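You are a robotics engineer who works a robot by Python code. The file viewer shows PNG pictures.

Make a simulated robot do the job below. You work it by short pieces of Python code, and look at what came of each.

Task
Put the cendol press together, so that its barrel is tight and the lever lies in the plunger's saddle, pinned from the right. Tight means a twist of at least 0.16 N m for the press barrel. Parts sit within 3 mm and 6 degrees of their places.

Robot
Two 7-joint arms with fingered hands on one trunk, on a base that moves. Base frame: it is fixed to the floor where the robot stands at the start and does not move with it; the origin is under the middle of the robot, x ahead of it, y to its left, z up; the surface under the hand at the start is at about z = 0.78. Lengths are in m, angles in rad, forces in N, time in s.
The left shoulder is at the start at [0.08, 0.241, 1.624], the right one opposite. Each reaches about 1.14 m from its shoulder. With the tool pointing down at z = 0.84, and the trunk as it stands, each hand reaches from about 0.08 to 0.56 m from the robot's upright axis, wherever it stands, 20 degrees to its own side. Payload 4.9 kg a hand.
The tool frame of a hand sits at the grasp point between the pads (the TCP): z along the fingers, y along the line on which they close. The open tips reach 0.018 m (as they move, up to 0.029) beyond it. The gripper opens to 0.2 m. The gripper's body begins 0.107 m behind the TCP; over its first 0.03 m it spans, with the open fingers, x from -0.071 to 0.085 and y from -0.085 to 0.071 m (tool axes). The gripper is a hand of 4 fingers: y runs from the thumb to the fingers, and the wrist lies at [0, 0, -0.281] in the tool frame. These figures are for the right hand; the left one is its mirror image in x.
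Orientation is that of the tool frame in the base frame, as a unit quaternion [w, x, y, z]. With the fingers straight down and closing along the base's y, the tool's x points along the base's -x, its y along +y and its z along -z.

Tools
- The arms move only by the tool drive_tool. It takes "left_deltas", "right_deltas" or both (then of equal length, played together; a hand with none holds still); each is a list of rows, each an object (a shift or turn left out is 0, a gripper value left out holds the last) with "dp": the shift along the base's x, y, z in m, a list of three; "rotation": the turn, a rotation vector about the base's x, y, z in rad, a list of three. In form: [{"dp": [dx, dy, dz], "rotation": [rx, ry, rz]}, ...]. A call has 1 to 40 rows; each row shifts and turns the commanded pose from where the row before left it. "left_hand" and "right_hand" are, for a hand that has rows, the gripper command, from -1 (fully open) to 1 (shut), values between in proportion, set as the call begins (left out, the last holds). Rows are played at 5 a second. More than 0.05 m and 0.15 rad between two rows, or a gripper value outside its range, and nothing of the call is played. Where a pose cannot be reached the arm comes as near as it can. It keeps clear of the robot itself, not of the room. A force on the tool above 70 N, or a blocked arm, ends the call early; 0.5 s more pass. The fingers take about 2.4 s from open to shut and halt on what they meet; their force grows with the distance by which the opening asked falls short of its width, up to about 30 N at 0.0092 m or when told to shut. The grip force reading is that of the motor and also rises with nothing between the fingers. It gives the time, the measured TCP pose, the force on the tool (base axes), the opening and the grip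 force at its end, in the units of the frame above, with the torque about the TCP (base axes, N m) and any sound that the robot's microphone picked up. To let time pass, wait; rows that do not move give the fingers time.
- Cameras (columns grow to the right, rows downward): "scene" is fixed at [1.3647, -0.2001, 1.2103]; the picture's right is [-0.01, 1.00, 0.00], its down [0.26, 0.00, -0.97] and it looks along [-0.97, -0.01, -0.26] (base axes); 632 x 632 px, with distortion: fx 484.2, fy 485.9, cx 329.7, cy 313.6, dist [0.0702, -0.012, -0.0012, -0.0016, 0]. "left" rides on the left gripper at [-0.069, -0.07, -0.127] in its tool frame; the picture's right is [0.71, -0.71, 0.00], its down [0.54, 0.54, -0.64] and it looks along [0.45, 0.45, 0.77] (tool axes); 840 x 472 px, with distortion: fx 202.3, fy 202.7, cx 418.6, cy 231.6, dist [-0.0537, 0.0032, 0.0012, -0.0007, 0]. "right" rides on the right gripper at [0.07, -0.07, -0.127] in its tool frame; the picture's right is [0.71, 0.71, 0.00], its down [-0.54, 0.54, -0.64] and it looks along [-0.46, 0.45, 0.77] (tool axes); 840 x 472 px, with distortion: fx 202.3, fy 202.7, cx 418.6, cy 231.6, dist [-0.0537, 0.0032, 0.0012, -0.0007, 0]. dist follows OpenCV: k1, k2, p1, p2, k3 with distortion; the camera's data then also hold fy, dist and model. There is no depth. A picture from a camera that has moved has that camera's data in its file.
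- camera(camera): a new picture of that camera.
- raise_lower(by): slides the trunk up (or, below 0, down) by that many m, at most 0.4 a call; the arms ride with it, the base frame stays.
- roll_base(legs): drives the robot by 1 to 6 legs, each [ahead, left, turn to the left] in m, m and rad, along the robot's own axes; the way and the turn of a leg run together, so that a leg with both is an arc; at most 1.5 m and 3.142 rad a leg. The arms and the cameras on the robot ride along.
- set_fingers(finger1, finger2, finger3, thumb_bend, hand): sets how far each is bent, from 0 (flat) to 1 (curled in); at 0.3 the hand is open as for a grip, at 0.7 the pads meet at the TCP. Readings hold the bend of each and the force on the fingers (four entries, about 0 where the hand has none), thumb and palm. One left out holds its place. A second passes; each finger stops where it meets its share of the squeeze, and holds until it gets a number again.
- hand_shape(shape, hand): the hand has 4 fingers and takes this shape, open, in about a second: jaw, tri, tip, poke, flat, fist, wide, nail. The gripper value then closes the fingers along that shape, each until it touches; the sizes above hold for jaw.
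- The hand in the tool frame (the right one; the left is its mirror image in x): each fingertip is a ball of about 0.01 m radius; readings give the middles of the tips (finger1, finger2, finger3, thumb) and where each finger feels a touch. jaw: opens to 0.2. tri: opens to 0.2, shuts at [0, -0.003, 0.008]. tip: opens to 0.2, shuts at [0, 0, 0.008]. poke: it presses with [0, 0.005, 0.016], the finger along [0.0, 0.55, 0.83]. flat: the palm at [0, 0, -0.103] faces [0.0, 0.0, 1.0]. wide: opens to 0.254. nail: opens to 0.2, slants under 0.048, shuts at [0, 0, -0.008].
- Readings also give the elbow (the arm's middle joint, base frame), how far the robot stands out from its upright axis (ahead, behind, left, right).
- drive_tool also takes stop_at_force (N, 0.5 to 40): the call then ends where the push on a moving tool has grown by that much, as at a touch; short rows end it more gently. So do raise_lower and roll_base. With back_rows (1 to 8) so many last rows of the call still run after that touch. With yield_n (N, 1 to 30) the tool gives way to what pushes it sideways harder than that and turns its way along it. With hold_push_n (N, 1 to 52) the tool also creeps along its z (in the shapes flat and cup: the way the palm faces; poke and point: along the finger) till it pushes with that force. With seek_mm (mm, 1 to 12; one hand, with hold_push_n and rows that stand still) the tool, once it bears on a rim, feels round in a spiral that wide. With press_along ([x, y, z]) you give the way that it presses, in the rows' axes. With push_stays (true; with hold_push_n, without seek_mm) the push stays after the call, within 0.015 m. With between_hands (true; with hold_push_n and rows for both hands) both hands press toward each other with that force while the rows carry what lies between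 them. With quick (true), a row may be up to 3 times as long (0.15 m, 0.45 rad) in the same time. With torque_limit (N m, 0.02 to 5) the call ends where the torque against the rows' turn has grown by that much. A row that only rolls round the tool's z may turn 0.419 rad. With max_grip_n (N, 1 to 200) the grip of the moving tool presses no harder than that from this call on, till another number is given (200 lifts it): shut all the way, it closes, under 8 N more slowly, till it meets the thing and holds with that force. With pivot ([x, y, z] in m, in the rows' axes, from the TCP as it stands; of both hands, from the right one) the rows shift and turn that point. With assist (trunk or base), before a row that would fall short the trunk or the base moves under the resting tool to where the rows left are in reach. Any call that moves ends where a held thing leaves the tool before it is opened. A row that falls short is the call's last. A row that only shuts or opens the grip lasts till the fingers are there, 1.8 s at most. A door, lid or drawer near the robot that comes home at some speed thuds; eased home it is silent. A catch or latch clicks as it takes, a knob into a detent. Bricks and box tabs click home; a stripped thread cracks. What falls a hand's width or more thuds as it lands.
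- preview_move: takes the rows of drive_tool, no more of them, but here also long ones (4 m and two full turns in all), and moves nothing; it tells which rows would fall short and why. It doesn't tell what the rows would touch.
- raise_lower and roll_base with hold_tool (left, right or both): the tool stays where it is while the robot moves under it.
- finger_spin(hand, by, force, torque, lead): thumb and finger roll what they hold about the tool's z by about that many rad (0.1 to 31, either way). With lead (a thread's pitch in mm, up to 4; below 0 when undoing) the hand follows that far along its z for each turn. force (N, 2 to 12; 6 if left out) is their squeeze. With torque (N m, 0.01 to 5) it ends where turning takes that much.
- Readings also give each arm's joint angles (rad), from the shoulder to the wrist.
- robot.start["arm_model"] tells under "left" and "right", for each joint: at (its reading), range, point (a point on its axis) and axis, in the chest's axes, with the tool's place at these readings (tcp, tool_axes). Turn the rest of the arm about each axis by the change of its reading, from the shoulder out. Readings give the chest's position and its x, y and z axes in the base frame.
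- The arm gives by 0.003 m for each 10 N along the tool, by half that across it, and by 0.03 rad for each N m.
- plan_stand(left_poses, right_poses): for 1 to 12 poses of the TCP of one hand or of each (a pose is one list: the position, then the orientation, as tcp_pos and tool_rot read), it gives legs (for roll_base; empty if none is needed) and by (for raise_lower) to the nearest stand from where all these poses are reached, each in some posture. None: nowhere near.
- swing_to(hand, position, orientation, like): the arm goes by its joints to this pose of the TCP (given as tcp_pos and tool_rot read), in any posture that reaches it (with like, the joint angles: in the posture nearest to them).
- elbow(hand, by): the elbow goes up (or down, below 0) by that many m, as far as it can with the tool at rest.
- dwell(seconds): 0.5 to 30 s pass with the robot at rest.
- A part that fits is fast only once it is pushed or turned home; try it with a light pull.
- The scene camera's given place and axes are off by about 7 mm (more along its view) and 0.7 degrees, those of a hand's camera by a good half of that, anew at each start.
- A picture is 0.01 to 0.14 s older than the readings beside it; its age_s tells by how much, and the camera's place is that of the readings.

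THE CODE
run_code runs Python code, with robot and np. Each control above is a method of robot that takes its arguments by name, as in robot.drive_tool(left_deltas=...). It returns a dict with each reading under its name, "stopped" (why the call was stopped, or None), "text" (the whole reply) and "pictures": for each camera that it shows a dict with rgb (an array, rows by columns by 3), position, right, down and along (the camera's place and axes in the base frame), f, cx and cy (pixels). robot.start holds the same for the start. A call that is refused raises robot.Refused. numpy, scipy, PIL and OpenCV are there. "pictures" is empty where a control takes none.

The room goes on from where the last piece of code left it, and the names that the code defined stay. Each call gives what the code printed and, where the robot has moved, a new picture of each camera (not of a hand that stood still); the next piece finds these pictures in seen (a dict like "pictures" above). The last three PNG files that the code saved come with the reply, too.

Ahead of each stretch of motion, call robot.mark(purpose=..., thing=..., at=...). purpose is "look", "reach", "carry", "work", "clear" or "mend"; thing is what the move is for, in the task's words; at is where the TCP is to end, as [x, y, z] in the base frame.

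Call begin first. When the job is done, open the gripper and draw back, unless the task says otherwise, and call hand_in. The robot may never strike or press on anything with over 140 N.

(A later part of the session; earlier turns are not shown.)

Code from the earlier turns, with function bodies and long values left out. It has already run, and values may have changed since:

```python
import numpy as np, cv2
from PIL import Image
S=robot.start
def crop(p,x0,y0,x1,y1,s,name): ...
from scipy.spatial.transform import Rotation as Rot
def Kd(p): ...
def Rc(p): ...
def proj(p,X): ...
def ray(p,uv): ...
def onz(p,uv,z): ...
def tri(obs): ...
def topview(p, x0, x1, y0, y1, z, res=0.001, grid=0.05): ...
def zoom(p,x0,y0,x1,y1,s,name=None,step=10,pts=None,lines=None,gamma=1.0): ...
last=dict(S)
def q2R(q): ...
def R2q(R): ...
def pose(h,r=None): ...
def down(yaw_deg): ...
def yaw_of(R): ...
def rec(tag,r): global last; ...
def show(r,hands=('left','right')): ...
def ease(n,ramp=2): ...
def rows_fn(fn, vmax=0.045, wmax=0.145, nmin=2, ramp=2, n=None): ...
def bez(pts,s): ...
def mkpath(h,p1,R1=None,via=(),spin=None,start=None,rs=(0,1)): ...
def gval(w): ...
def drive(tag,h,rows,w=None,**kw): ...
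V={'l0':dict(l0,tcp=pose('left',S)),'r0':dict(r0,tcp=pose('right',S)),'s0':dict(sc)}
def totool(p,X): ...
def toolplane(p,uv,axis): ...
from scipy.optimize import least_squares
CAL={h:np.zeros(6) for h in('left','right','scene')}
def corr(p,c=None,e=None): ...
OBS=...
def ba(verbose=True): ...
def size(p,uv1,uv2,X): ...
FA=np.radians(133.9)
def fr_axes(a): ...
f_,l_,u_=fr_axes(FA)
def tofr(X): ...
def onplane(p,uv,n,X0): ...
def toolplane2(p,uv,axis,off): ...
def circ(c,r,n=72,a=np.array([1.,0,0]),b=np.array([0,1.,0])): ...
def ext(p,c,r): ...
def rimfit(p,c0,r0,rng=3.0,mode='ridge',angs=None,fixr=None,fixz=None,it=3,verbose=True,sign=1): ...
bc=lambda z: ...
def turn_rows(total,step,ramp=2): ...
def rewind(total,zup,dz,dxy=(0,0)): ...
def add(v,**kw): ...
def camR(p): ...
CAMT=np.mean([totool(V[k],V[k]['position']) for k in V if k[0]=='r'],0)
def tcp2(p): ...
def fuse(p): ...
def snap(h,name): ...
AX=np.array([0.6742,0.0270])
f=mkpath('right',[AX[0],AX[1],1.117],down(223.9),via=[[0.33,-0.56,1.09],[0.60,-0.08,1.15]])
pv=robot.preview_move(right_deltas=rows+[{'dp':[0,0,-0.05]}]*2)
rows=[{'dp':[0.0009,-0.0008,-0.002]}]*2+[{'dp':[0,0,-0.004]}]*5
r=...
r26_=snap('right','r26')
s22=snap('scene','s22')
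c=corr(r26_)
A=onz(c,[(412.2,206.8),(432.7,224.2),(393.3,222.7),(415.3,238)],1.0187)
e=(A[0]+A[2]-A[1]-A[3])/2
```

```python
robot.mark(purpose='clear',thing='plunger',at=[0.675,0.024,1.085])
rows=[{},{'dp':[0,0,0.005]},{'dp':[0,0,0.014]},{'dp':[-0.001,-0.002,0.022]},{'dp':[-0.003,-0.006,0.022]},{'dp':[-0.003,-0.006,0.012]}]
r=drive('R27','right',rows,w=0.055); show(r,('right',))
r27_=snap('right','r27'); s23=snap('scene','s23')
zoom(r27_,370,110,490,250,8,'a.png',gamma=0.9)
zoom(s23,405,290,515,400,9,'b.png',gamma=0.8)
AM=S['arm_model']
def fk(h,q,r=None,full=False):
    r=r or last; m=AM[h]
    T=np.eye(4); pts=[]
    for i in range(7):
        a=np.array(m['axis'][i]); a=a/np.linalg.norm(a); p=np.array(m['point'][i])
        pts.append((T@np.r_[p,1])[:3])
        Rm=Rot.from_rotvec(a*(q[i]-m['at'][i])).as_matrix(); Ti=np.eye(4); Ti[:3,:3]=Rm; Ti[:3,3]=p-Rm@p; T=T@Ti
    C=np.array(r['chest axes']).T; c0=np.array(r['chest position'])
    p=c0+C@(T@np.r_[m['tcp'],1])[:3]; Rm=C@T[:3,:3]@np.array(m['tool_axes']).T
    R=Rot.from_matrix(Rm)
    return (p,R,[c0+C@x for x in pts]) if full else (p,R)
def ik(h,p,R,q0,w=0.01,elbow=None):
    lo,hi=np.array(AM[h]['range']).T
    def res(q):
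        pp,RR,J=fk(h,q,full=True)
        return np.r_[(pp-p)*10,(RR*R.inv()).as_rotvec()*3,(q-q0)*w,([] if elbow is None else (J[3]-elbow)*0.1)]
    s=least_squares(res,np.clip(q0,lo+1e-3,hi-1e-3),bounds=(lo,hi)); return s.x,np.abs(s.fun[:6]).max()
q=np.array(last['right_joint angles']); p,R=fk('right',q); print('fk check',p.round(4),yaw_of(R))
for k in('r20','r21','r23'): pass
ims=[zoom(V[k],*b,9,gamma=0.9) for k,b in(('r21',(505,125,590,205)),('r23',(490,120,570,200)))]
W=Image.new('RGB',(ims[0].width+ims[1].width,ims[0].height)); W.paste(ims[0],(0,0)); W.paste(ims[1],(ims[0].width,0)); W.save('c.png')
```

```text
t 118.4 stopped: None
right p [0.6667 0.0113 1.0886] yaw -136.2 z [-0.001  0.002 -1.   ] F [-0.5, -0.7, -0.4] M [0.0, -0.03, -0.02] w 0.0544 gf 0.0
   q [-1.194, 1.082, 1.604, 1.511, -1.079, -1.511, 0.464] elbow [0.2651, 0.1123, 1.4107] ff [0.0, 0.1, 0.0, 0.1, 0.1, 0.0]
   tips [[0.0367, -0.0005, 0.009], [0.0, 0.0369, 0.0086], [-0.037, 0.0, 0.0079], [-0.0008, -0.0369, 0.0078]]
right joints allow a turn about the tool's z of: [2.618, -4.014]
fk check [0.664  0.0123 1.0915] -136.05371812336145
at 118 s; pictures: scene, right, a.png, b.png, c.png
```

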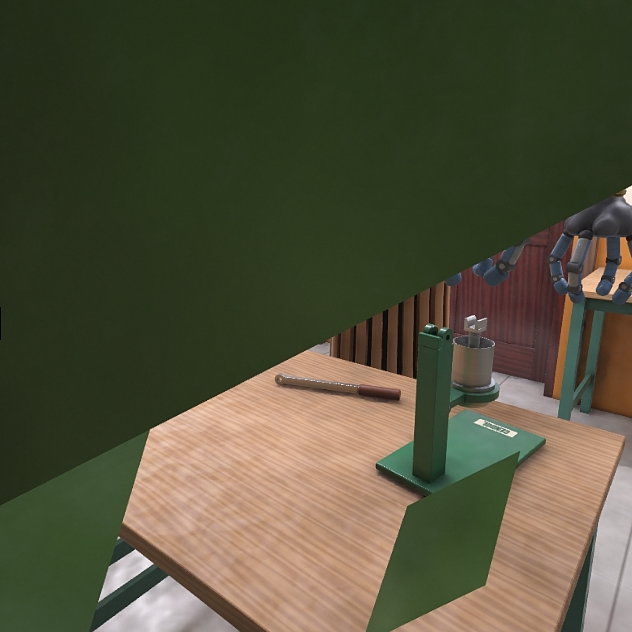

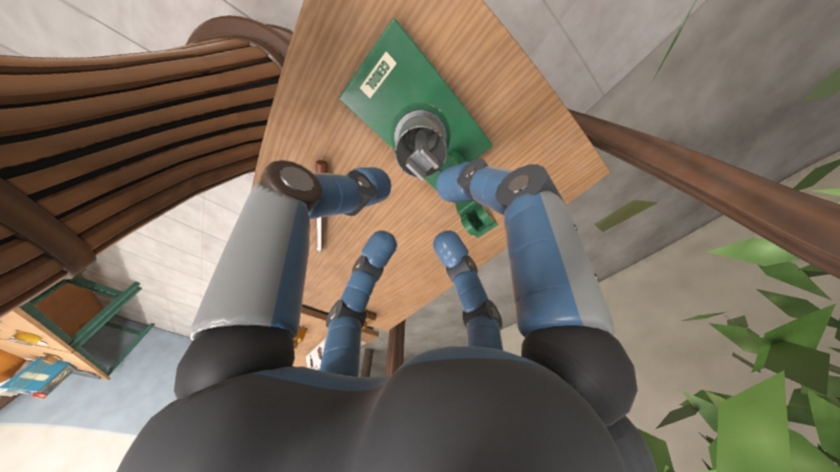

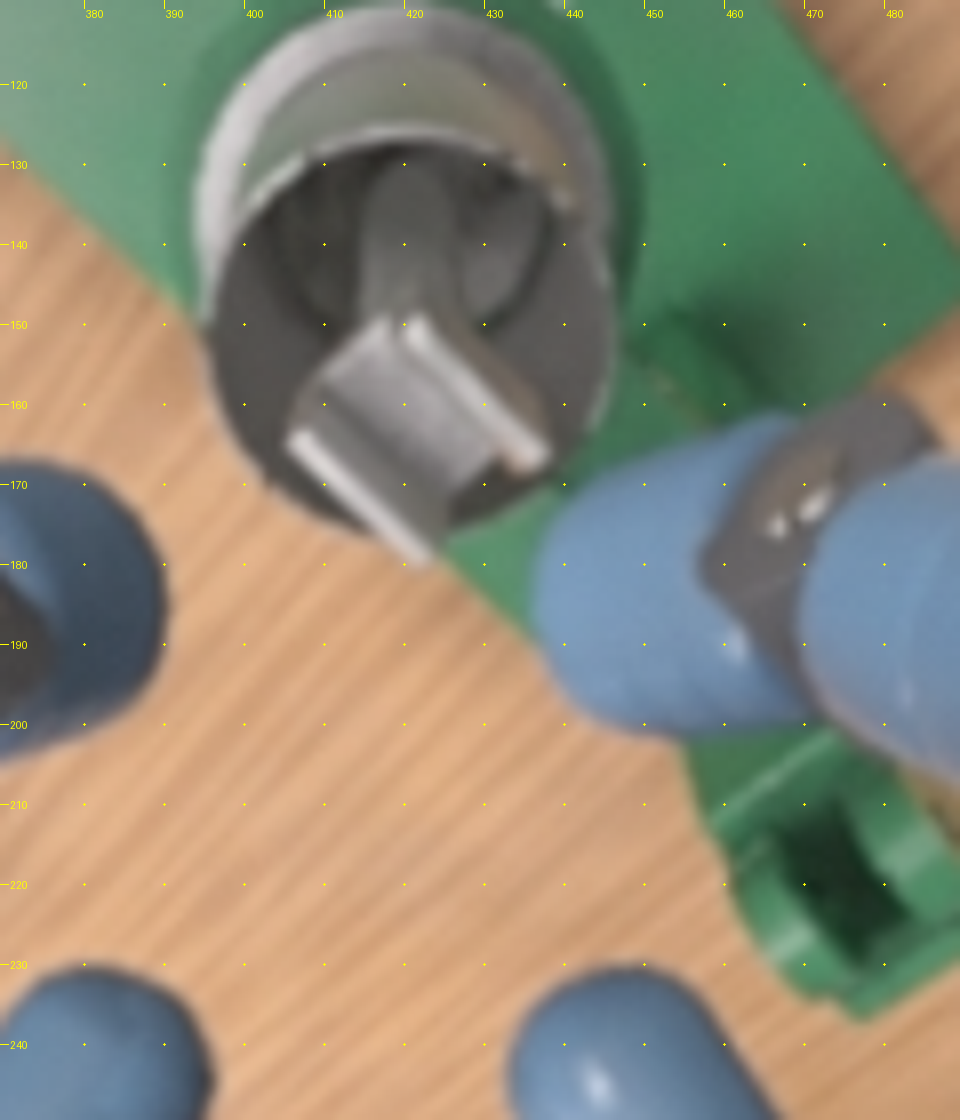

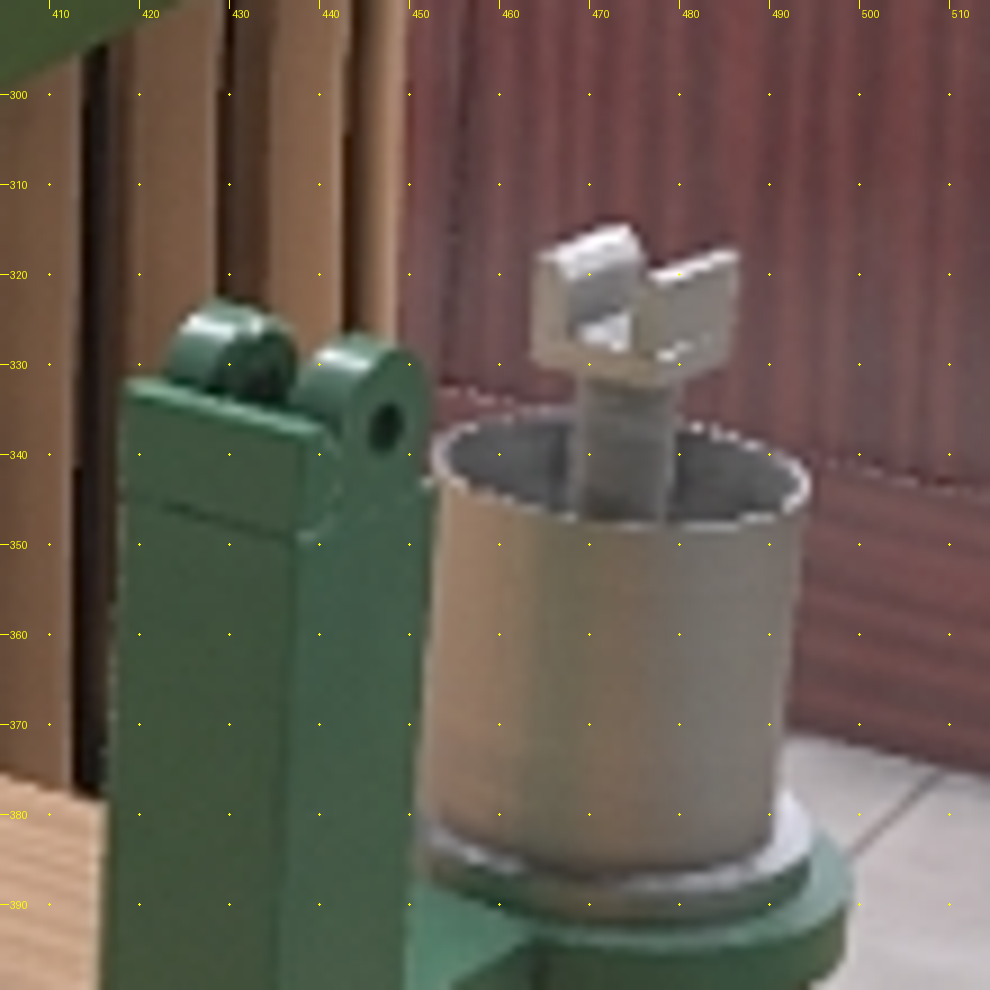

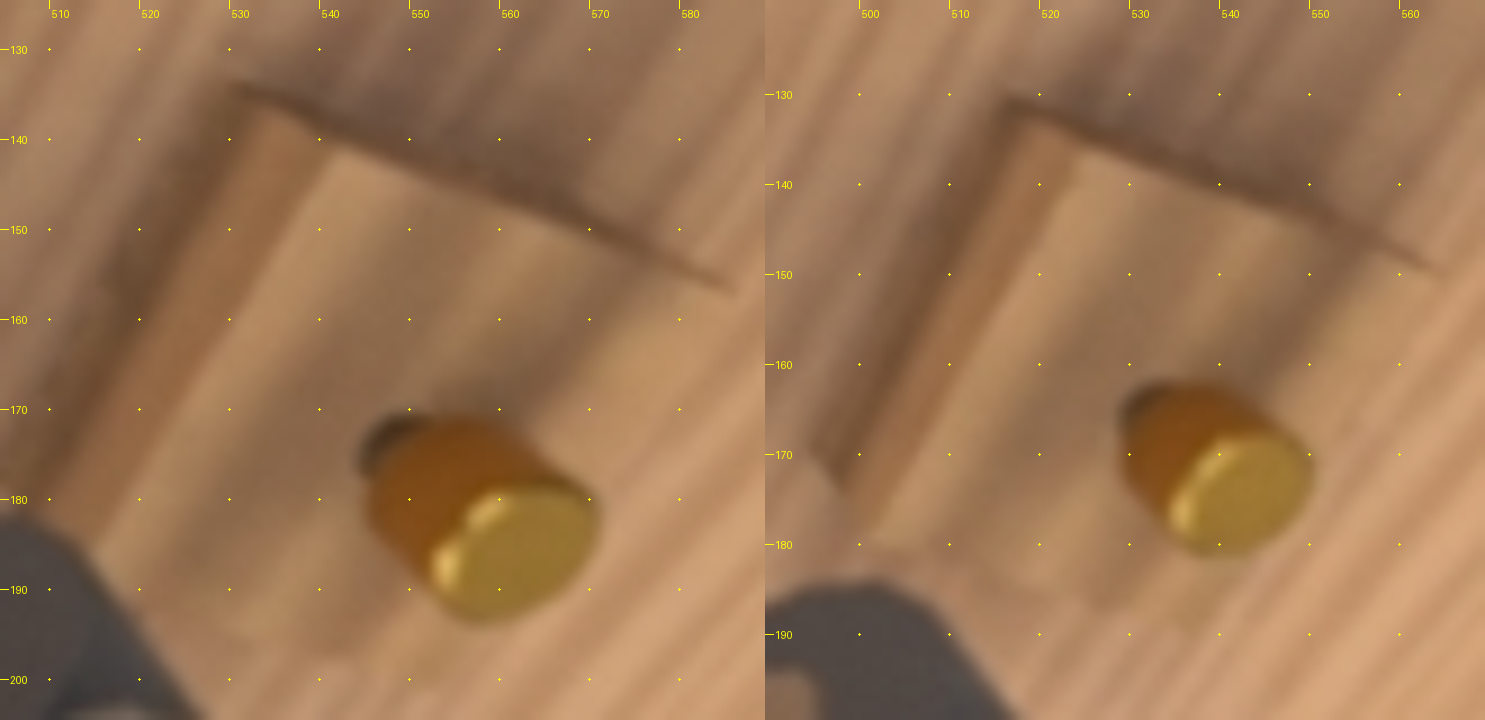

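```python
add('r21',pintop=(561.7,186),blockN=(542.5,141.3)); add('r23',pintop=(542.2,174.5),blockN=(524.7,136))
PT=ba(verbose=False); print({k:PT[k].round(4) for k in('pintop','blockN','blockW')}); print({h:((CAL[h][:3]*1000).round(1),np.degrees(CAL[h][3:]).round(2)) for h in CAL})
PIN=PT['pintop']
qn,e=ik('right',np.array([PIN[0],PIN[1],0.93]),down(178.9),np.array([0.8,0.3,0.0,1.5,0,-1.8,0.7])); print(qn.round(2),e,fk('right',qn,full=True)[2][3].round(3))
q0=np.array(last['right_joint angles'])
for s in np.linspace(0,1,11):
    p,R,J=fk('right',q0+(qn-q0)*s,full=True); print(round(s,1),p.round(3),R.as_matrix()[:,2].round(2),'elbow',J[3].round(2))
# insertion pose
def ins_R(roll=0):
    Rr=Rot.from_rotvec(f_*np.pi/2)
    if (Rr.apply([0,0,-1.])@l_)<0: Rr=Rot.from_rotvec(-f_*np.pi/2)
    return Rot.from_rotvec(l_*np.radians(roll))*Rr*down(178.9)
RI=ins_R(); print('z',RI.as_matrix()[:,2].round(3),'cam',RI.apply(CAMT).round(3))
HOLE=np.array([0.7425,-0.044,1.0135])
pa=np.array([PIN[0],PIN[1],0.90]); pb=HOLE-0.085*l_
q=qn.copy()
for s in np.linspace(0,1,13):
    p=bez([pa,pa+[0.03,0.05,0.12],pb-0.15*l_+[0,0,0.02],pb],s); R=Rot.from_rotvec((RI*down(178.9).inv()).as_rotvec()*s)*down(178.9)
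    q,e=ik('right',p,R,q); print(round(s,2),p.round(3),q.round(2),round(e,4),fk('right',q,full=True)[2][3].round(2))
```

```text
{'pintop': array([ 0.4433, -0.6973,  0.848 ]), 'blockN': array([ 0.4393, -0.6558,  0.8174]), 'blockW': array([ 0.4016, -0.7014,  0.82  ])}
{'left': (array([-2.3,  2. ,  3.2]), array([-0.22, -0.24, -0.47])), 'right': (array([3.1, 2.9, 1.4]), array([ 0.01,  0.23, -0.19])), 'scene': (array([ 3.2,  0.8, -6.6]), array([-0.27,  0.86, -0.1 ]))}
[ 0.87  0.3   0.04  1.36 -0.01 -1.67  0.68] 6.526740697898603e-06 [ 0.189 -0.37   1.212]
0.0 [0.664 0.012 1.091] [ 0.  0. -1.] elbow [0.26 0.11 1.41]
0.1 [ 0.74  -0.101  1.115] [ 0.11 -0.03 -0.99] elbow [0.32 0.06 1.39]
0.2 [ 0.785 -0.218  1.135] [ 0.18 -0.08 -0.98] elbow [ 0.37 -0.01  1.37]
0.3 [ 0.801 -0.332  1.146] [ 0.22 -0.14 -0.97] elbow [ 0.39 -0.08  1.34]
0.4 [ 0.793 -0.437  1.147] [ 0.23 -0.19 -0.95] elbow [ 0.4  -0.15  1.32]
0.5 [ 0.764 -0.529  1.136] [ 0.22 -0.23 -0.95] elbow [ 0.39 -0.22  1.3 ]
0.6 [ 0.718 -0.605  1.112] [ 0.18 -0.24 -0.95] elbow [ 0.36 -0.28  1.28]
0.7 [ 0.658 -0.663  1.077] [ 0.13 -0.23 -0.96] elbow [ 0.33 -0.32  1.26]
0.8 [ 0.588 -0.698  1.032] [ 0.08 -0.18 -0.98] elbow [ 0.28 -0.35  1.24]
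0.9 [ 0.515 -0.71   0.982] [ 0.03 -0.11 -0.99] elbow [ 0.23 -0.37  1.23]
1.0 [ 0.443 -0.697  0.93 ] [-0. -0. -1.] elbow [ 0.19 -0.37  1.21]
z [ 0.721  0.693 -0.   ] cam [-0.092 -0.088  0.098]
0.0 [ 0.443 -0.697  0.9  ] [ 0.87  0.3   0.04  1.29 -0.01 -1.59  0.68] 0.0 [ 0.19 -0.37  1.21]
0.08 [ 0.452 -0.677  0.928] [ 0.87  0.28  0.07  1.38  0.11 -1.68  0.66] 0.0 [ 0.18 -0.37  1.21]
0.17 [ 0.464 -0.643  0.951] [ 0.86  0.25  0.1   1.47  0.24 -1.75  0.67] 0.0 [ 0.17 -0.35  1.2 ]
0.25 [ 0.478 -0.598  0.971] [ 0.84  0.2   0.11  1.55  0.38 -1.8   0.72] 0.0 [ 0.16 -0.34  1.2 ]
0.33 [ 0.494 -0.544  0.987] [ 0.81  0.13  0.11  1.64  0.52 -1.8   0.78] 0.0 [ 0.14 -0.31  1.19]
0.42 [ 0.513 -0.484  1.   ] [ 0.78  0.06  0.09  1.71  0.66 -1.77  0.85] 0.0 [ 0.12 -0.29  1.18]
0.5 [ 0.533 -0.42   1.009] [ 0.74 -0.02  0.06  1.76  0.8  -1.69  0.91] 0.0 [ 0.1  -0.26  1.18]
0.58 [ 0.555 -0.356  1.016] [ 0.71 -0.09  0.    1.78  0.91 -1.57  0.94] 0.0 [ 0.08 -0.24  1.18]
0.67 [ 0.578 -0.292  1.02 ] [ 0.68 -0.14 -0.07  1.76  1.03 -1.44  0.93] 0.0 [ 0.06 -0.22  1.18]
0.75 [ 0.603 -0.233  1.021] [ 0.65 -0.17 -0.14  1.71  1.15 -1.29  0.88] 0.0 [ 0.06 -0.21  1.18]
0.83 [ 0.628 -0.18   1.02 ] [ 0.63 -0.16 -0.22  1.62  1.3  -1.15  0.78] 0.0 [ 0.06 -0.21  1.18]
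0.92 [ 0.654 -0.136  1.018] [ 0.6  -0.12 -0.31  1.48  1.5  -1.04  0.63] 0.0 [ 0.07 -0.22  1.18]
1.0 [ 0.681 -0.103  1.014] [ 0.56 -0.04 -0.38  1.3   1.78 -0.97  0.41] 0.0 [ 0.1  -0.23  1.18]
at 118 s; pictures: none, as the robot has not moved
```

```python
def simpath(h,fn,q,n=12,pr=True):
    for s in np.linspace(0,1,n+1)[1:]:
        p,R=fn(s); q,e=ik(h,p,R,q)
        if pr: print(round(s,2),p.round(3),q.round(2),round(e,4),'elbow',fk(h,q,full=True)[2][3].round(2))
    return q
q0=np.array(last['right_joint angles'])
fA=mkpath('right',[PIN[0],PIN[1],0.93],down(178.9),via=[[0.5,-0.55,1.06]])
qA=simpath('right',fA,q0,8)
fI=lambda s:(bez([pa,pa+[0.03,0.05,0.12],pb-0.15*l_+[0,0,0.02],pb],s),Rot.from_rotvec((RI*down(178.9).inv()).as_rotvec()*s)*down(178.9))
print('insertion from there'); qB=simpath('right',fI,qA,10)
for mid in ([0.58,-0.2,1.08],[0.55,-0.3,1.07]):
    fm=mkpath('right',mid,down(205)); qm=simpath('right',fm,q0,6,False)
    a=np.array(mid); b=np.array([PIN[0],PIN[1],0.93]); dv=(b-a)/np.linalg.norm(b-a)
    ps=np.array([fk('right',qm+(qn-qm)*s)[0] for s in np.linspace(0,1,21)])
    print(mid,qm.round(2),'max dev',np.linalg.norm(np.cross(ps-a,dv),axis=1).max().round(3),'zmin',ps[:,2].min().round(3))
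```

```text
0.12 [ 0.627 -0.123  1.08 ] [-1.15  1.01  1.69  1.74 -1.   -1.57  0.28] 0.0 elbow [0.27 0.09 1.39]
0.25 [ 0.59  -0.243  1.068] [-1.03  0.95  1.74  1.86 -0.92 -1.61  0.13] 0.0 elbow [0.3  0.05 1.36]
0.38 [ 0.557 -0.351  1.053] [-0.87  0.88  1.77  1.89 -0.86 -1.63  0.03] 0.0 elbow [ 0.33 -0.    1.34]
0.5 [ 0.528 -0.446  1.035] [-0.67  0.83  1.75  1.85 -0.81 -1.63 -0.03] 0.0 elbow [ 0.36 -0.07  1.32]
0.62 [ 0.501 -0.529  1.013] [-0.46  0.8   1.72  1.76 -0.79 -1.6  -0.05] 0.0 elbow [ 0.38 -0.13  1.31]
0.75 [ 0.479 -0.598  0.989] [-0.27  0.79  1.68  1.64 -0.78 -1.55 -0.04] 0.0 elbow [ 0.39 -0.19  1.31]
0.88 [ 0.459 -0.654  0.961] [-0.09  0.78  1.64  1.51 -0.78 -1.48  0.01] 0.0 elbow [ 0.4  -0.25  1.31]
1.0 [ 0.443 -0.697  0.93 ] [ 0.06  0.78  1.61  1.36 -0.8  -1.4   0.08] 0.0 elbow [ 0.39 -0.3   1.31]
insertion from there
0.1 [ 0.454 -0.671  0.933] [ 0.07  0.81  1.67  1.39 -0.71 -1.49 -0.01] 0.0 elbow [ 0.4  -0.3   1.32]
0.2 [ 0.469 -0.626  0.96 ] [ 0.02  0.85  1.75  1.5  -0.65 -1.63 -0.08] 0.0 elbow [ 0.41 -0.28  1.33]
0.3 [ 0.488 -0.567  0.981] [-0.06  0.89  1.86  1.61 -0.58 -1.75 -0.13] 0.0 elbow [ 0.42 -0.25  1.34]
0.4 [ 0.509 -0.496  0.998] [-0.16  0.94  1.98  1.7  -0.52 -1.84 -0.17] 0.0 elbow [ 0.43 -0.22  1.35]
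0.5 [ 0.533 -0.42   1.009] [-0.25  1.    2.12  1.76 -0.45 -1.9  -0.2 ] 0.0 elbow [ 0.44 -0.18  1.37]
0.6 [ 0.559 -0.343  1.017] [-0.33  1.07  2.26  1.78 -0.37 -1.93 -0.24] 0.0 elbow [ 0.45 -0.14  1.39]
0.7 [ 0.588 -0.268  1.02 ] [-0.39  1.11  2.38  1.75 -0.29 -1.94 -0.28] 0.0 elbow [ 0.45 -0.12  1.4 ]
0.8 [ 0.618 -0.2    1.021] [-0.42  1.14  2.49  1.66 -0.22 -1.94 -0.31] 0.0 elbow [ 0.45 -0.1   1.41]
0.9 [ 0.649 -0.144  1.018] [-0.44  1.11  2.57  1.51 -0.13 -1.93 -0.33] 0.0 elbow [ 0.44 -0.09  1.4 ]
1.0 [ 0.681 -0.103  1.014] [-0.47  1.03  2.57  1.3   0.02 -1.91 -0.29] 0.0 elbow [ 0.42 -0.09  1.37]
[0.58, -0.2, 1.08] [-1.13  1.    1.77  1.9  -0.97 -1.59  0.31] max dev 0.289 zmin 0.93
[0.55, -0.3, 1.07] [-0.99  0.93  1.8   1.96 -0.89 -1.64  0.12] max dev 0.261 zmin 0.93
at 118 s; pictures: none, as the robot has not moved
```

```python
robot.mark(purpose='reach',thing='pin',at=[float(PIN[0]),float(PIN[1]),0.85])
fA=mkpath('right',[PIN[0],PIN[1],0.91],down(178.9),via=[[0.55,-0.35,1.10],[0.46,-0.66,1.02]])
rows=rows_fn(fA,vmax=0.049,ramp=3)
pv=robot.preview_move(right_deltas=rows); print(len(rows),pv['text'])
if 'every row is in reach' in pv['text']:
    r=drive('R28','right',rows); show(r,('right',))
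    r28_=snap('right','r28')
    zoom(r28_,360,110,470,230,8,'a.png',gamma=0.9)
```

```text
26 every row is in reach
right fingertips at the last pose, as now bent (base frame): [[0.483, -0.698, 0.901], [0.446, -0.735, 0.902], [0.409, -0.697, 0.902], [0.447, -0.661, 0.902]]
t 124.0 stopped: None
right p [ 0.4458 -0.6995  0.9092] yaw 179.3 z [-0.    -0.002 -1.   ] F [0.3, -0.4, -0.1] M [-0.03, 0.0, -0.02] w 0.0544 gf 0.0
   q [0.061, 0.771, 1.62, 1.34, -0.787, -1.368, 0.079] elbow [0.388, -0.3015, 1.3013] ff [0.1, 0.0, 0.0, 0.0, 0.0, 0.1]
   tips [[0.0367, -0.0005, 0.009], [0.0, 0.0369, 0.0086], [-0.037, 0.0, 0.0079], [-0.0008, -0.0369, 0.0078]]
right joints allow a turn about the tool's z of: [3.142, -3.491]
at 124 s; pictures: scene, right, a.png
```

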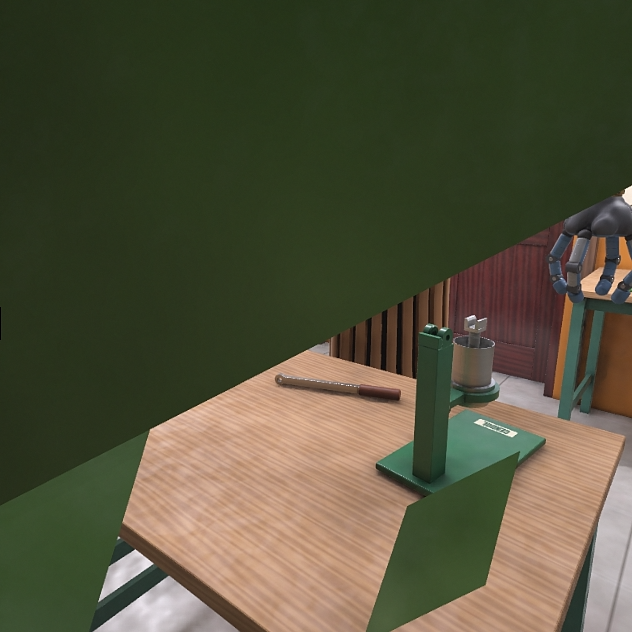

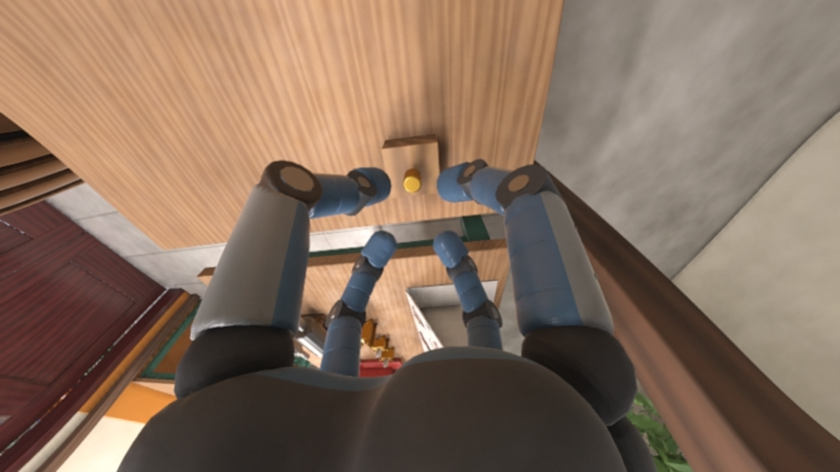

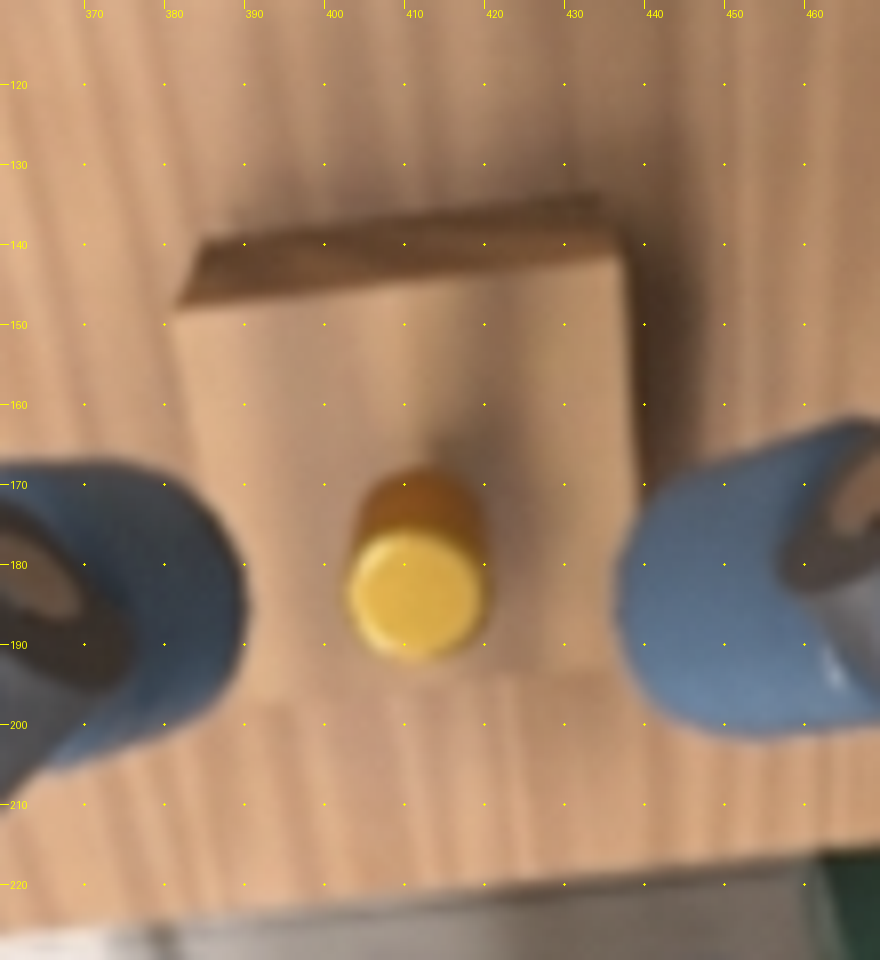

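```python
r=rec('elb',robot.elbow(hand='right',by=-0.12)); show(r,('right',))
r29_=snap('right','r29')
add('r28',pintop=(411.4,183.7),blockN=(381,148.3))
OBS['eye2']={'s22':(279,379.3),'r1':(622.3,202.7)}
OBS['hs2']={'s22':(359.5,383.8),'r15':(201,74.5),'l7':(442.5,144.5)}
PT=ba(verbose=False); print({k:PT[k].round(4) for k in('pintop','eye2','hs2')})
c15=corr(V['r15']); c7=corr(V['l7'])
for z in (0.802,0.805):
    A=onz(c15,[(199,71.3),(205.7,79),(127.5,124.5),(133,131.2)],z); a=A[:2].mean(0); b=A[2:].mean(0); print(z,'r15',a.round(4),b.round(4),np.degrees(np.arctan2(*(a-b)[1::-1])).round(2),np.linalg.norm(A[0]-A[1]).round(4))
    A=onz(c7,[(442.5,145),(412.5,255)],z); print('   l7',A.round(4).tolist(),np.degrees(np.arctan2(*(A[0]-A[1])[1::-1])).round(2))
```

```text
t 127.3 stopped: None
right p [ 0.4452 -0.7001  0.9092] yaw 179.2 z [-0.004 -0.006 -1.   ] F [-0.2, 0.8, -0.3] M [-0.01, -0.01, -0.02] w 0.0544 gf 0.0
   q [0.845, 0.295, 0.072, 1.339, -0.024, -1.63, 0.668] elbow [0.1896, -0.3733, 1.2089] ff [0.0, 0.1, 0.0, 0.0, 0.0, 0.1]
   tips [[0.0367, -0.0005, 0.009], [0.0, 0.0369, 0.0086], [-0.037, 0.0, 0.0079], [-0.0008, -0.0369, 0.0078]]
right hand out of reach, approached as far as the arm can: row 1
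{'pintop': array([ 0.4434, -0.6972,  0.8478]), 'eye2': array([ 0.384 , -0.2981,  0.7954]), 'hs2': array([ 0.4377, -0.1256,  0.808 ])}
0.802 r15 [ 0.4359 -0.1287  0.802 ] [ 0.3837 -0.2886  0.802 ] 71.93 0.0096
   l7 [[0.4378, -0.128, 0.802], [0.3807, -0.2998, 0.802]] 71.61
0.805 r15 [ 0.4376 -0.1265  0.805 ] [ 0.3859 -0.2848  0.805 ] 71.93 0.0095
   l7 [[0.4376, -0.127, 0.805], [0.3812, -0.2966, 0.805]] 71.61
at 127 s; pictures: scene
```

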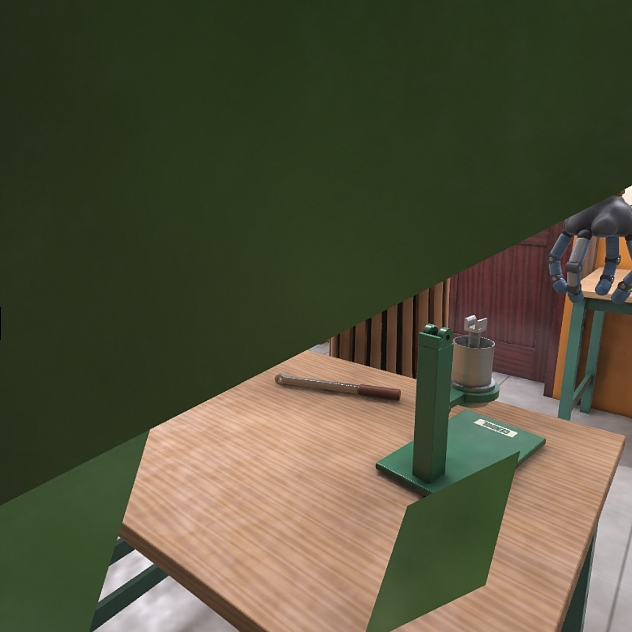

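```python
def FRM(x):
    H=x[:3]; f,l,u=fr_axes(x[3]); return H,f,l,u
names_=['W','Re','Rh','Fb','Zb','Ff','Zp','Fb2']
def curves(x):
    H,f,l,u=FRM(x); W,Re,Rh,Fb,Zb,Ff,Zp,Fb2=x[4:12]
    ln=lambda a,b:np.linspace(a,b,60)
    C={}
    for s,n in((1,'L'),(-1,'R')):
        o=H+s*W*l
        C['hole'+n]=circ(o,Rh,90,f,u); C['ear'+n]=circ(o,Re,120,f,u); C['hc'+n]=o[None]
        C['bt'+n]=(o-Fb*f+Zb*u)[None]; C['bf'+n]=(o-Fb2*f+Zb*u)[None]; C['pf'+n]=(o+Ff*f-Zp*u)[None]; C['pb'+n]=(o-Fb*f-Zp*u)[None]
        C['vf'+n]=ln(o+Ff*f-Zp*u,o+Ff*f-0.21*u); C['vb'+n]=ln(o-Fb*f+Zb*u,o-Fb*f-0.21*u)
    return C
def cdist(uv,P2):
    if len(P2)==1: return P2[0]-uv
    a=P2[:-1];b=P2[1:];ab=b-a; t=np.clip(((uv-a)*ab).sum(1)/((ab*ab).sum(1)+1e-12),0,1); q=a+ab*t[:,None]; dd=np.linalg.norm(q-uv,axis=1); j=dd.argmin()
    return np.array([(ab[j,0]*(uv-q[j])[1]-ab[j,1]*(uv-q[j])[0])/np.linalg.norm(ab[j])])
CO={'r8':{'holeL':[(563.7,151),(586.8,145.3),(580,142.3),(569,154.5),(579,152.6),(571,144.3)],'earL':[(610.3,143),(603,152),(590,160),(575,164.3),(560,165.5)],'btL':[(634.3,124.8)],'btR':[(633.3,182.7)],'bfL':[(620,132)],'bfR':[(621,188.5)],'pfL':[(525.5,159)],'earR':[(612.3,200),(605,209),(595,214.5),(583,216.7),(572,215)]},
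's0':{'hcL':[(447.3,336.8)],'btL':[(438,338)],'btR':[(418.5,332)],'pfL':[(452.9,343.3)],'pbL':[(437.7,349.5)]},
'l1':{'hcR':[(400.4,310)],'btR':[(388.5,313)],'pfR':[(411.3,301)]},
'r6':{'btR':[(502.3,20.3)],'bfR':[(496.7,37)],'bfL':[(426.7,16.5)],'pfL':[(413.8,97.7)],'pfR':[(464.5,111.3)],'earR':[(494,52),(491.5,68),(486,86),(479,99)]},
'r5':{'pfL':[(301,26)],'pfR':[(354.3,30)]},
'r15':{'pfR':[(383.7,305.5)],'pfL':[(415.5,308.7)]},
'l0':{'btL':[(202,68)],'btR':[(240,66)]},
'r27':{'btR':[(477,237.3)],'pfR':[(457.7,212.5)]}}
def fitclevis(x0,verbose=True):
    vs=list(CO)
    def res(y,det=False):
        C=curves(y); out=[];D={}
        for i,v in enumerate(vs):
            e=y[12+6*i:18+6*i]; c=corr(V[v],None,e)
            for k,L in CO[v].items():
                P2=proj(c,C[k]); rr=np.concatenate([cdist(np.array(uv,float),P2) for uv in L]); D[v,k]=rr.round(1); out+=list(rr/0.5)
            out+=list(e[:3]/(0.0006 if v[0]=='r' else 0.001))+list(e[3:]/0.0012)
        out.append((y[3]-FA)/0.004)
        return D if det else np.array(out)
    s=least_squares(res,np.r_[x0,np.zeros(6*len(vs))],loss='soft_l1',x_scale=0.001)
    if verbose:
        print('H',s.x[:3].round(4),'yaw',np.degrees(s.x[3]).round(2),dict(zip(names_,s.x[4:12].round(4)))); 
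        for k,v in res(s.x,True).items():
            if abs(v).max()>0.6: print(k,v)
        print({v:(s.x[12+6*i:15+6*i]*1000).round(1).tolist() for i,v in enumerate(vs)})
    return s.x[:12]
XC=fitclevis(np.r_[0.7425,-0.044,1.0135,FA,0.0155,0.012,0.0035,0.022,0.003,0.017,0.013,0.016])
H,f_,l_,u_=FRM(XC)
c=corr(V['r27'])
A=onz(c,[(421.3,150.3),(436.7,167),(406.7,164.3),(422.7,179)],1.0187); e=(A[0]+A[2]-A[1]-A[3])/2; SAD=A.mean(0)
print('saddle',SAD.round(4),np.degrees(np.arctan2(e[1],e[0])).round(1),'rel hole f,l',((SAD-H)@f_).round(4),((SAD-H)@l_).round(4))
xb=rimfit(c,[0.6742,0.027,0.979],0.0293,mode='ridge',fixr=0.0293,angs=np.arange(0,180,4)); print('barrel rel hole',((xb[:3]-H)@f_).round(4),((xb[:3]-H)@l_).round(4))
c8=corr(V['r8']); C=curves(XC)
zoom(V['r8'],520,105,645,225,9,'b.png',gamma=0.7,lines=[proj(c8,C[k]) for k in('holeL','earL','earR')]+[proj(c8,circ(H-0.0058*l_,XC[6],40,f_,u_))])
```

```text
H [ 0.7432 -0.0448  1.0132] yaw 133.81 {'W': np.float64(0.0156), 'Re': np.float64(0.0123), 'Rh': np.float64(0.0044), 'Fb': np.float64(0.0215), 'Zb': np.float64(0.0042), 'Ff': np.float64(0.0175), 'Zp': np.float64(0.0126), 'Fb2': np.float64(0.0158)}
('r8', 'pfL') [ 0.1 -0.8]
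('r8', 'earR') [-0.1  0.2  0.8  0.7 -0.4]
('s0', 'pfL') [ 0.8 -0.2]
('l1', 'btR') [0. 1.]
('r6', 'bfL') [0.8 0. ]
('r6', 'pfL') [-0.   1.1]
('r6', 'pfR') [ 1.  -0.3]
{'r8': [0.3, -0.1, 0.0], 's0': [0.3, -0.2, -0.1], 'l1': [0.7, 0.8, -0.2], 'r6': [0.1, -0.7, -0.0], 'r5': [0.1, 0.1, -0.1], 'r15': [0.0, -0.1, -0.1], 'l0': [-0.6, 0.2, -0.3], 'r27': [-0.4, -0.2, 0.1]}
saddle [0.6749 0.027  1.0187] 133.6 rel hole f,l 0.0991 0.0004
circle [0.6735 0.0273 0.9821 0.0293] n 38 med res 0.19
barrel rel hole 0.1003 -0.0003
at 127 s; pictures: b.png
```

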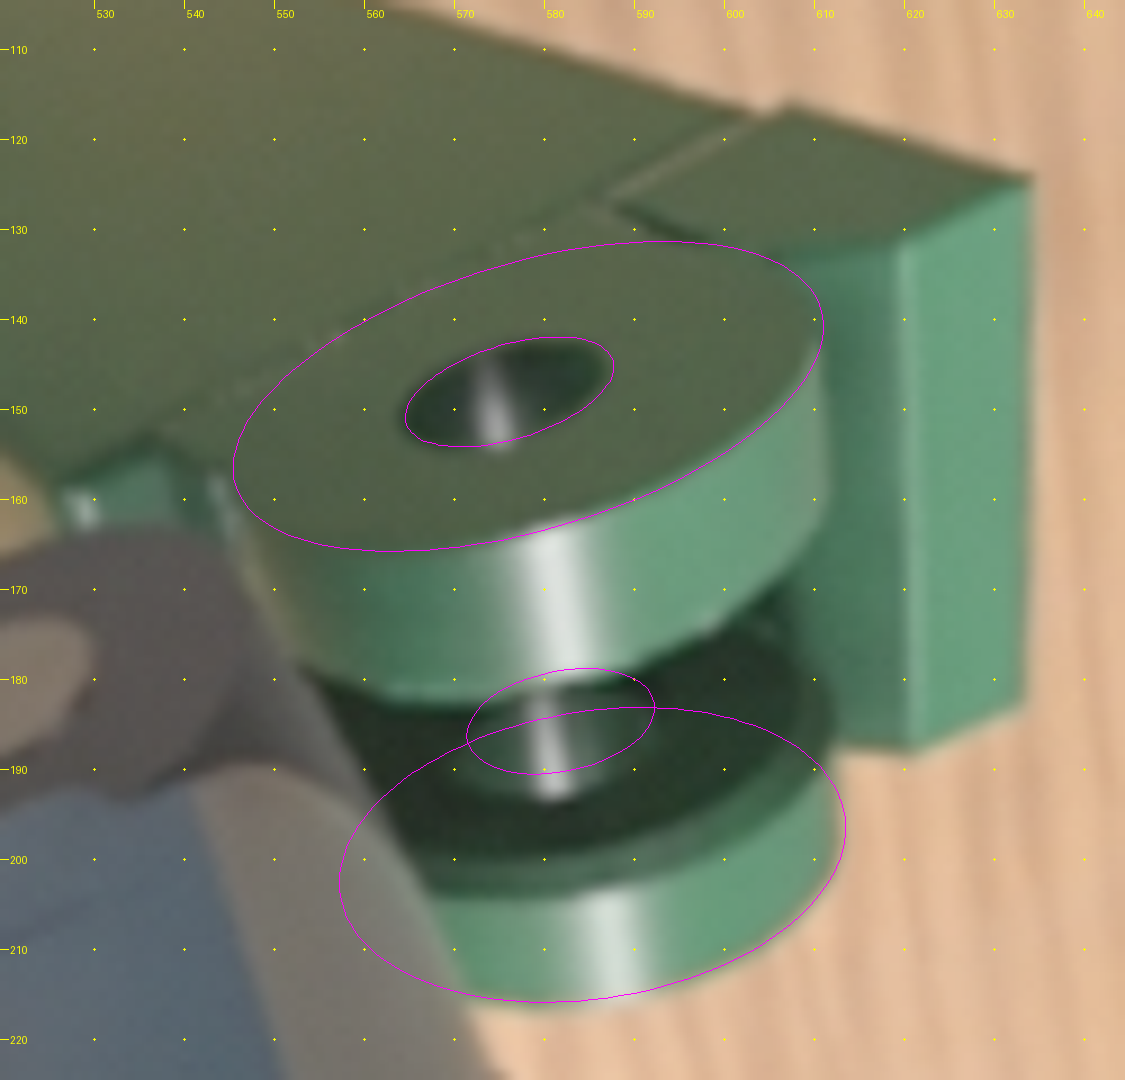

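```python
LD=np.array([np.cos(np.radians(71.8)),np.sin(np.radians(71.8))]); EYE=np.array([0.4376,-0.1265])-0.18*LD; G=EYE+0.129*LD; print(EYE,G)
robot.mark(purpose='reach',thing='lever',at=[float(G[0]),float(G[1]),0.803])
r=rec('shape',robot.hand_shape(shape='tip',hand='left')); show(r,('left',))
f=mkpath('left',[G[0],G[1],0.875],down(251.8),via=[[0.42,-0.1,0.99]],spin=251.8-128.2)
rows=rows_fn(f,vmax=0.049,ramp=3)
pv=robot.preview_move(left_deltas=rows+[{'dp':[0,0,-0.036]}]*2); print(len(rows),pv['text'])
ps=[f(s) for s in np.linspace(0,1,21)]
print('side finger to barrel axis/post',min(np.linalg.norm((p+R.apply([sx*0.156,0,0]))[:2]-AX) for p,R in ps for sx in(1,-1)).round(3))
if 'every row is in reach' in pv['text']:
    r=drive('L9','left',rows,w=0.045); show(r,('left',))
    l9=snap('left','l9')
```

```text
[ 0.38137971 -0.29749497] [ 0.42167092 -0.17494857]
t 128.2 stopped: None
left p [0.4185 0.3306 1.0032] yaw 128.2 z [ 0.005 -0.004 -1.   ] F [-0.5, -0.1, 0.2] M [-0.03, -0.02, 0.03] w 0.1968 gf 0.0
   q [0.267, -0.213, 0.0, 2.142, 0.009, -1.925, -2.74] elbow [0.0287, 0.2276, 1.1781] ff [0.0, 0.0, 0.1, 0.0, 0.1, 0.0]
   tips [[-0.1435, 0.0001, -0.0096], [-0.0006, 0.109, 0.0094], [0.1391, 0.0003, -0.0063], [0.0003, -0.1093, 0.0094]]
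19 every row is in reach
left fingertips at the last pose, as now bent (base frame): [[0.376, -0.312, 0.811], [0.525, -0.211, 0.792], [0.465, -0.044, 0.808], [0.317, -0.142, 0.792]]
side finger to barrel axis/post 0.099
t 132.5 stopped: None
left p [ 0.4208 -0.1749  0.8732] yaw -108.3 z [-0.004  0.002 -1.   ] F [-0.1, 0.0, -0.2] M [-0.03, -0.03, -0.01] w 0.046 gf 0.1
   q [-0.25, 0.243, -0.806, 1.405, 0.175, -1.574, 0.724] elbow [0.202, 0.1781, 1.1943] ff [0.0, 0.1, 0.0, 0.1, 0.0, 0.0]
   tips [[-0.1426, -0.0002, -0.0111], [0.0001, 0.0314, 0.0075], [0.146, -0.0001, -0.014], [0.0004, -0.0321, 0.008]]
left joints allow a turn about the tool's z of: [4.538, -2.269]
at 132 s; pictures: scene, left
```

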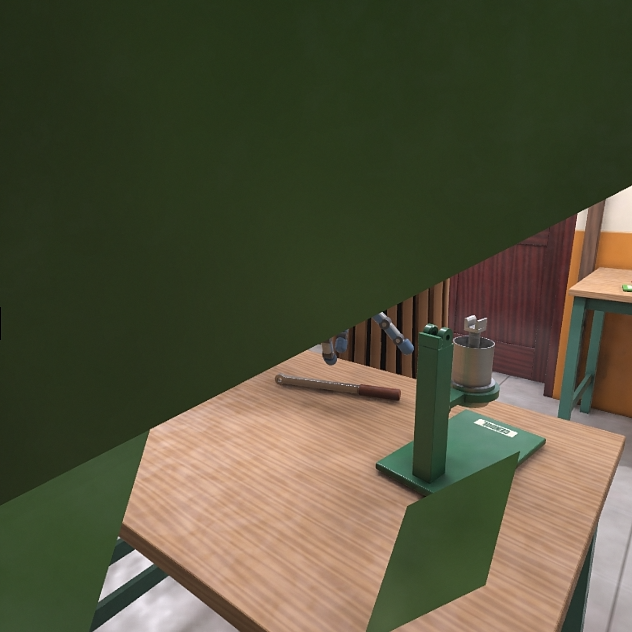

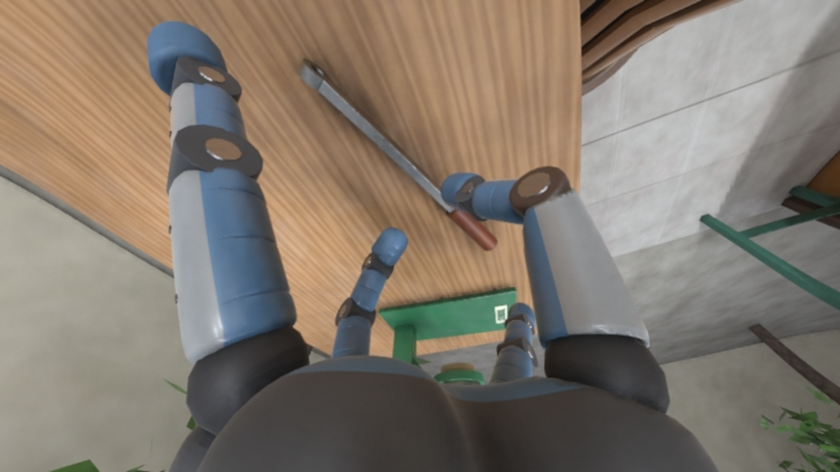

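```python
print(last['left_bend'])
c=corr(l9)
zoom(l9,290,48,350,110,14,'a.png',gamma=0.8)
zoom(l9,400,150,520,265,8,'b.png',gamma=0.8)
s24=snap('scene','s24'); t,R=pose('left')
zoom(s24,310,300,425,405,9,'c.png',gamma=0.8,pts=proj(corr(s24),t+R.apply(np.array(last['left_fingertips']))))
```

```text
[0.0, 0.61, 0.0, 0.61]
at 132 s; pictures: a.png, b.png, c.png
```

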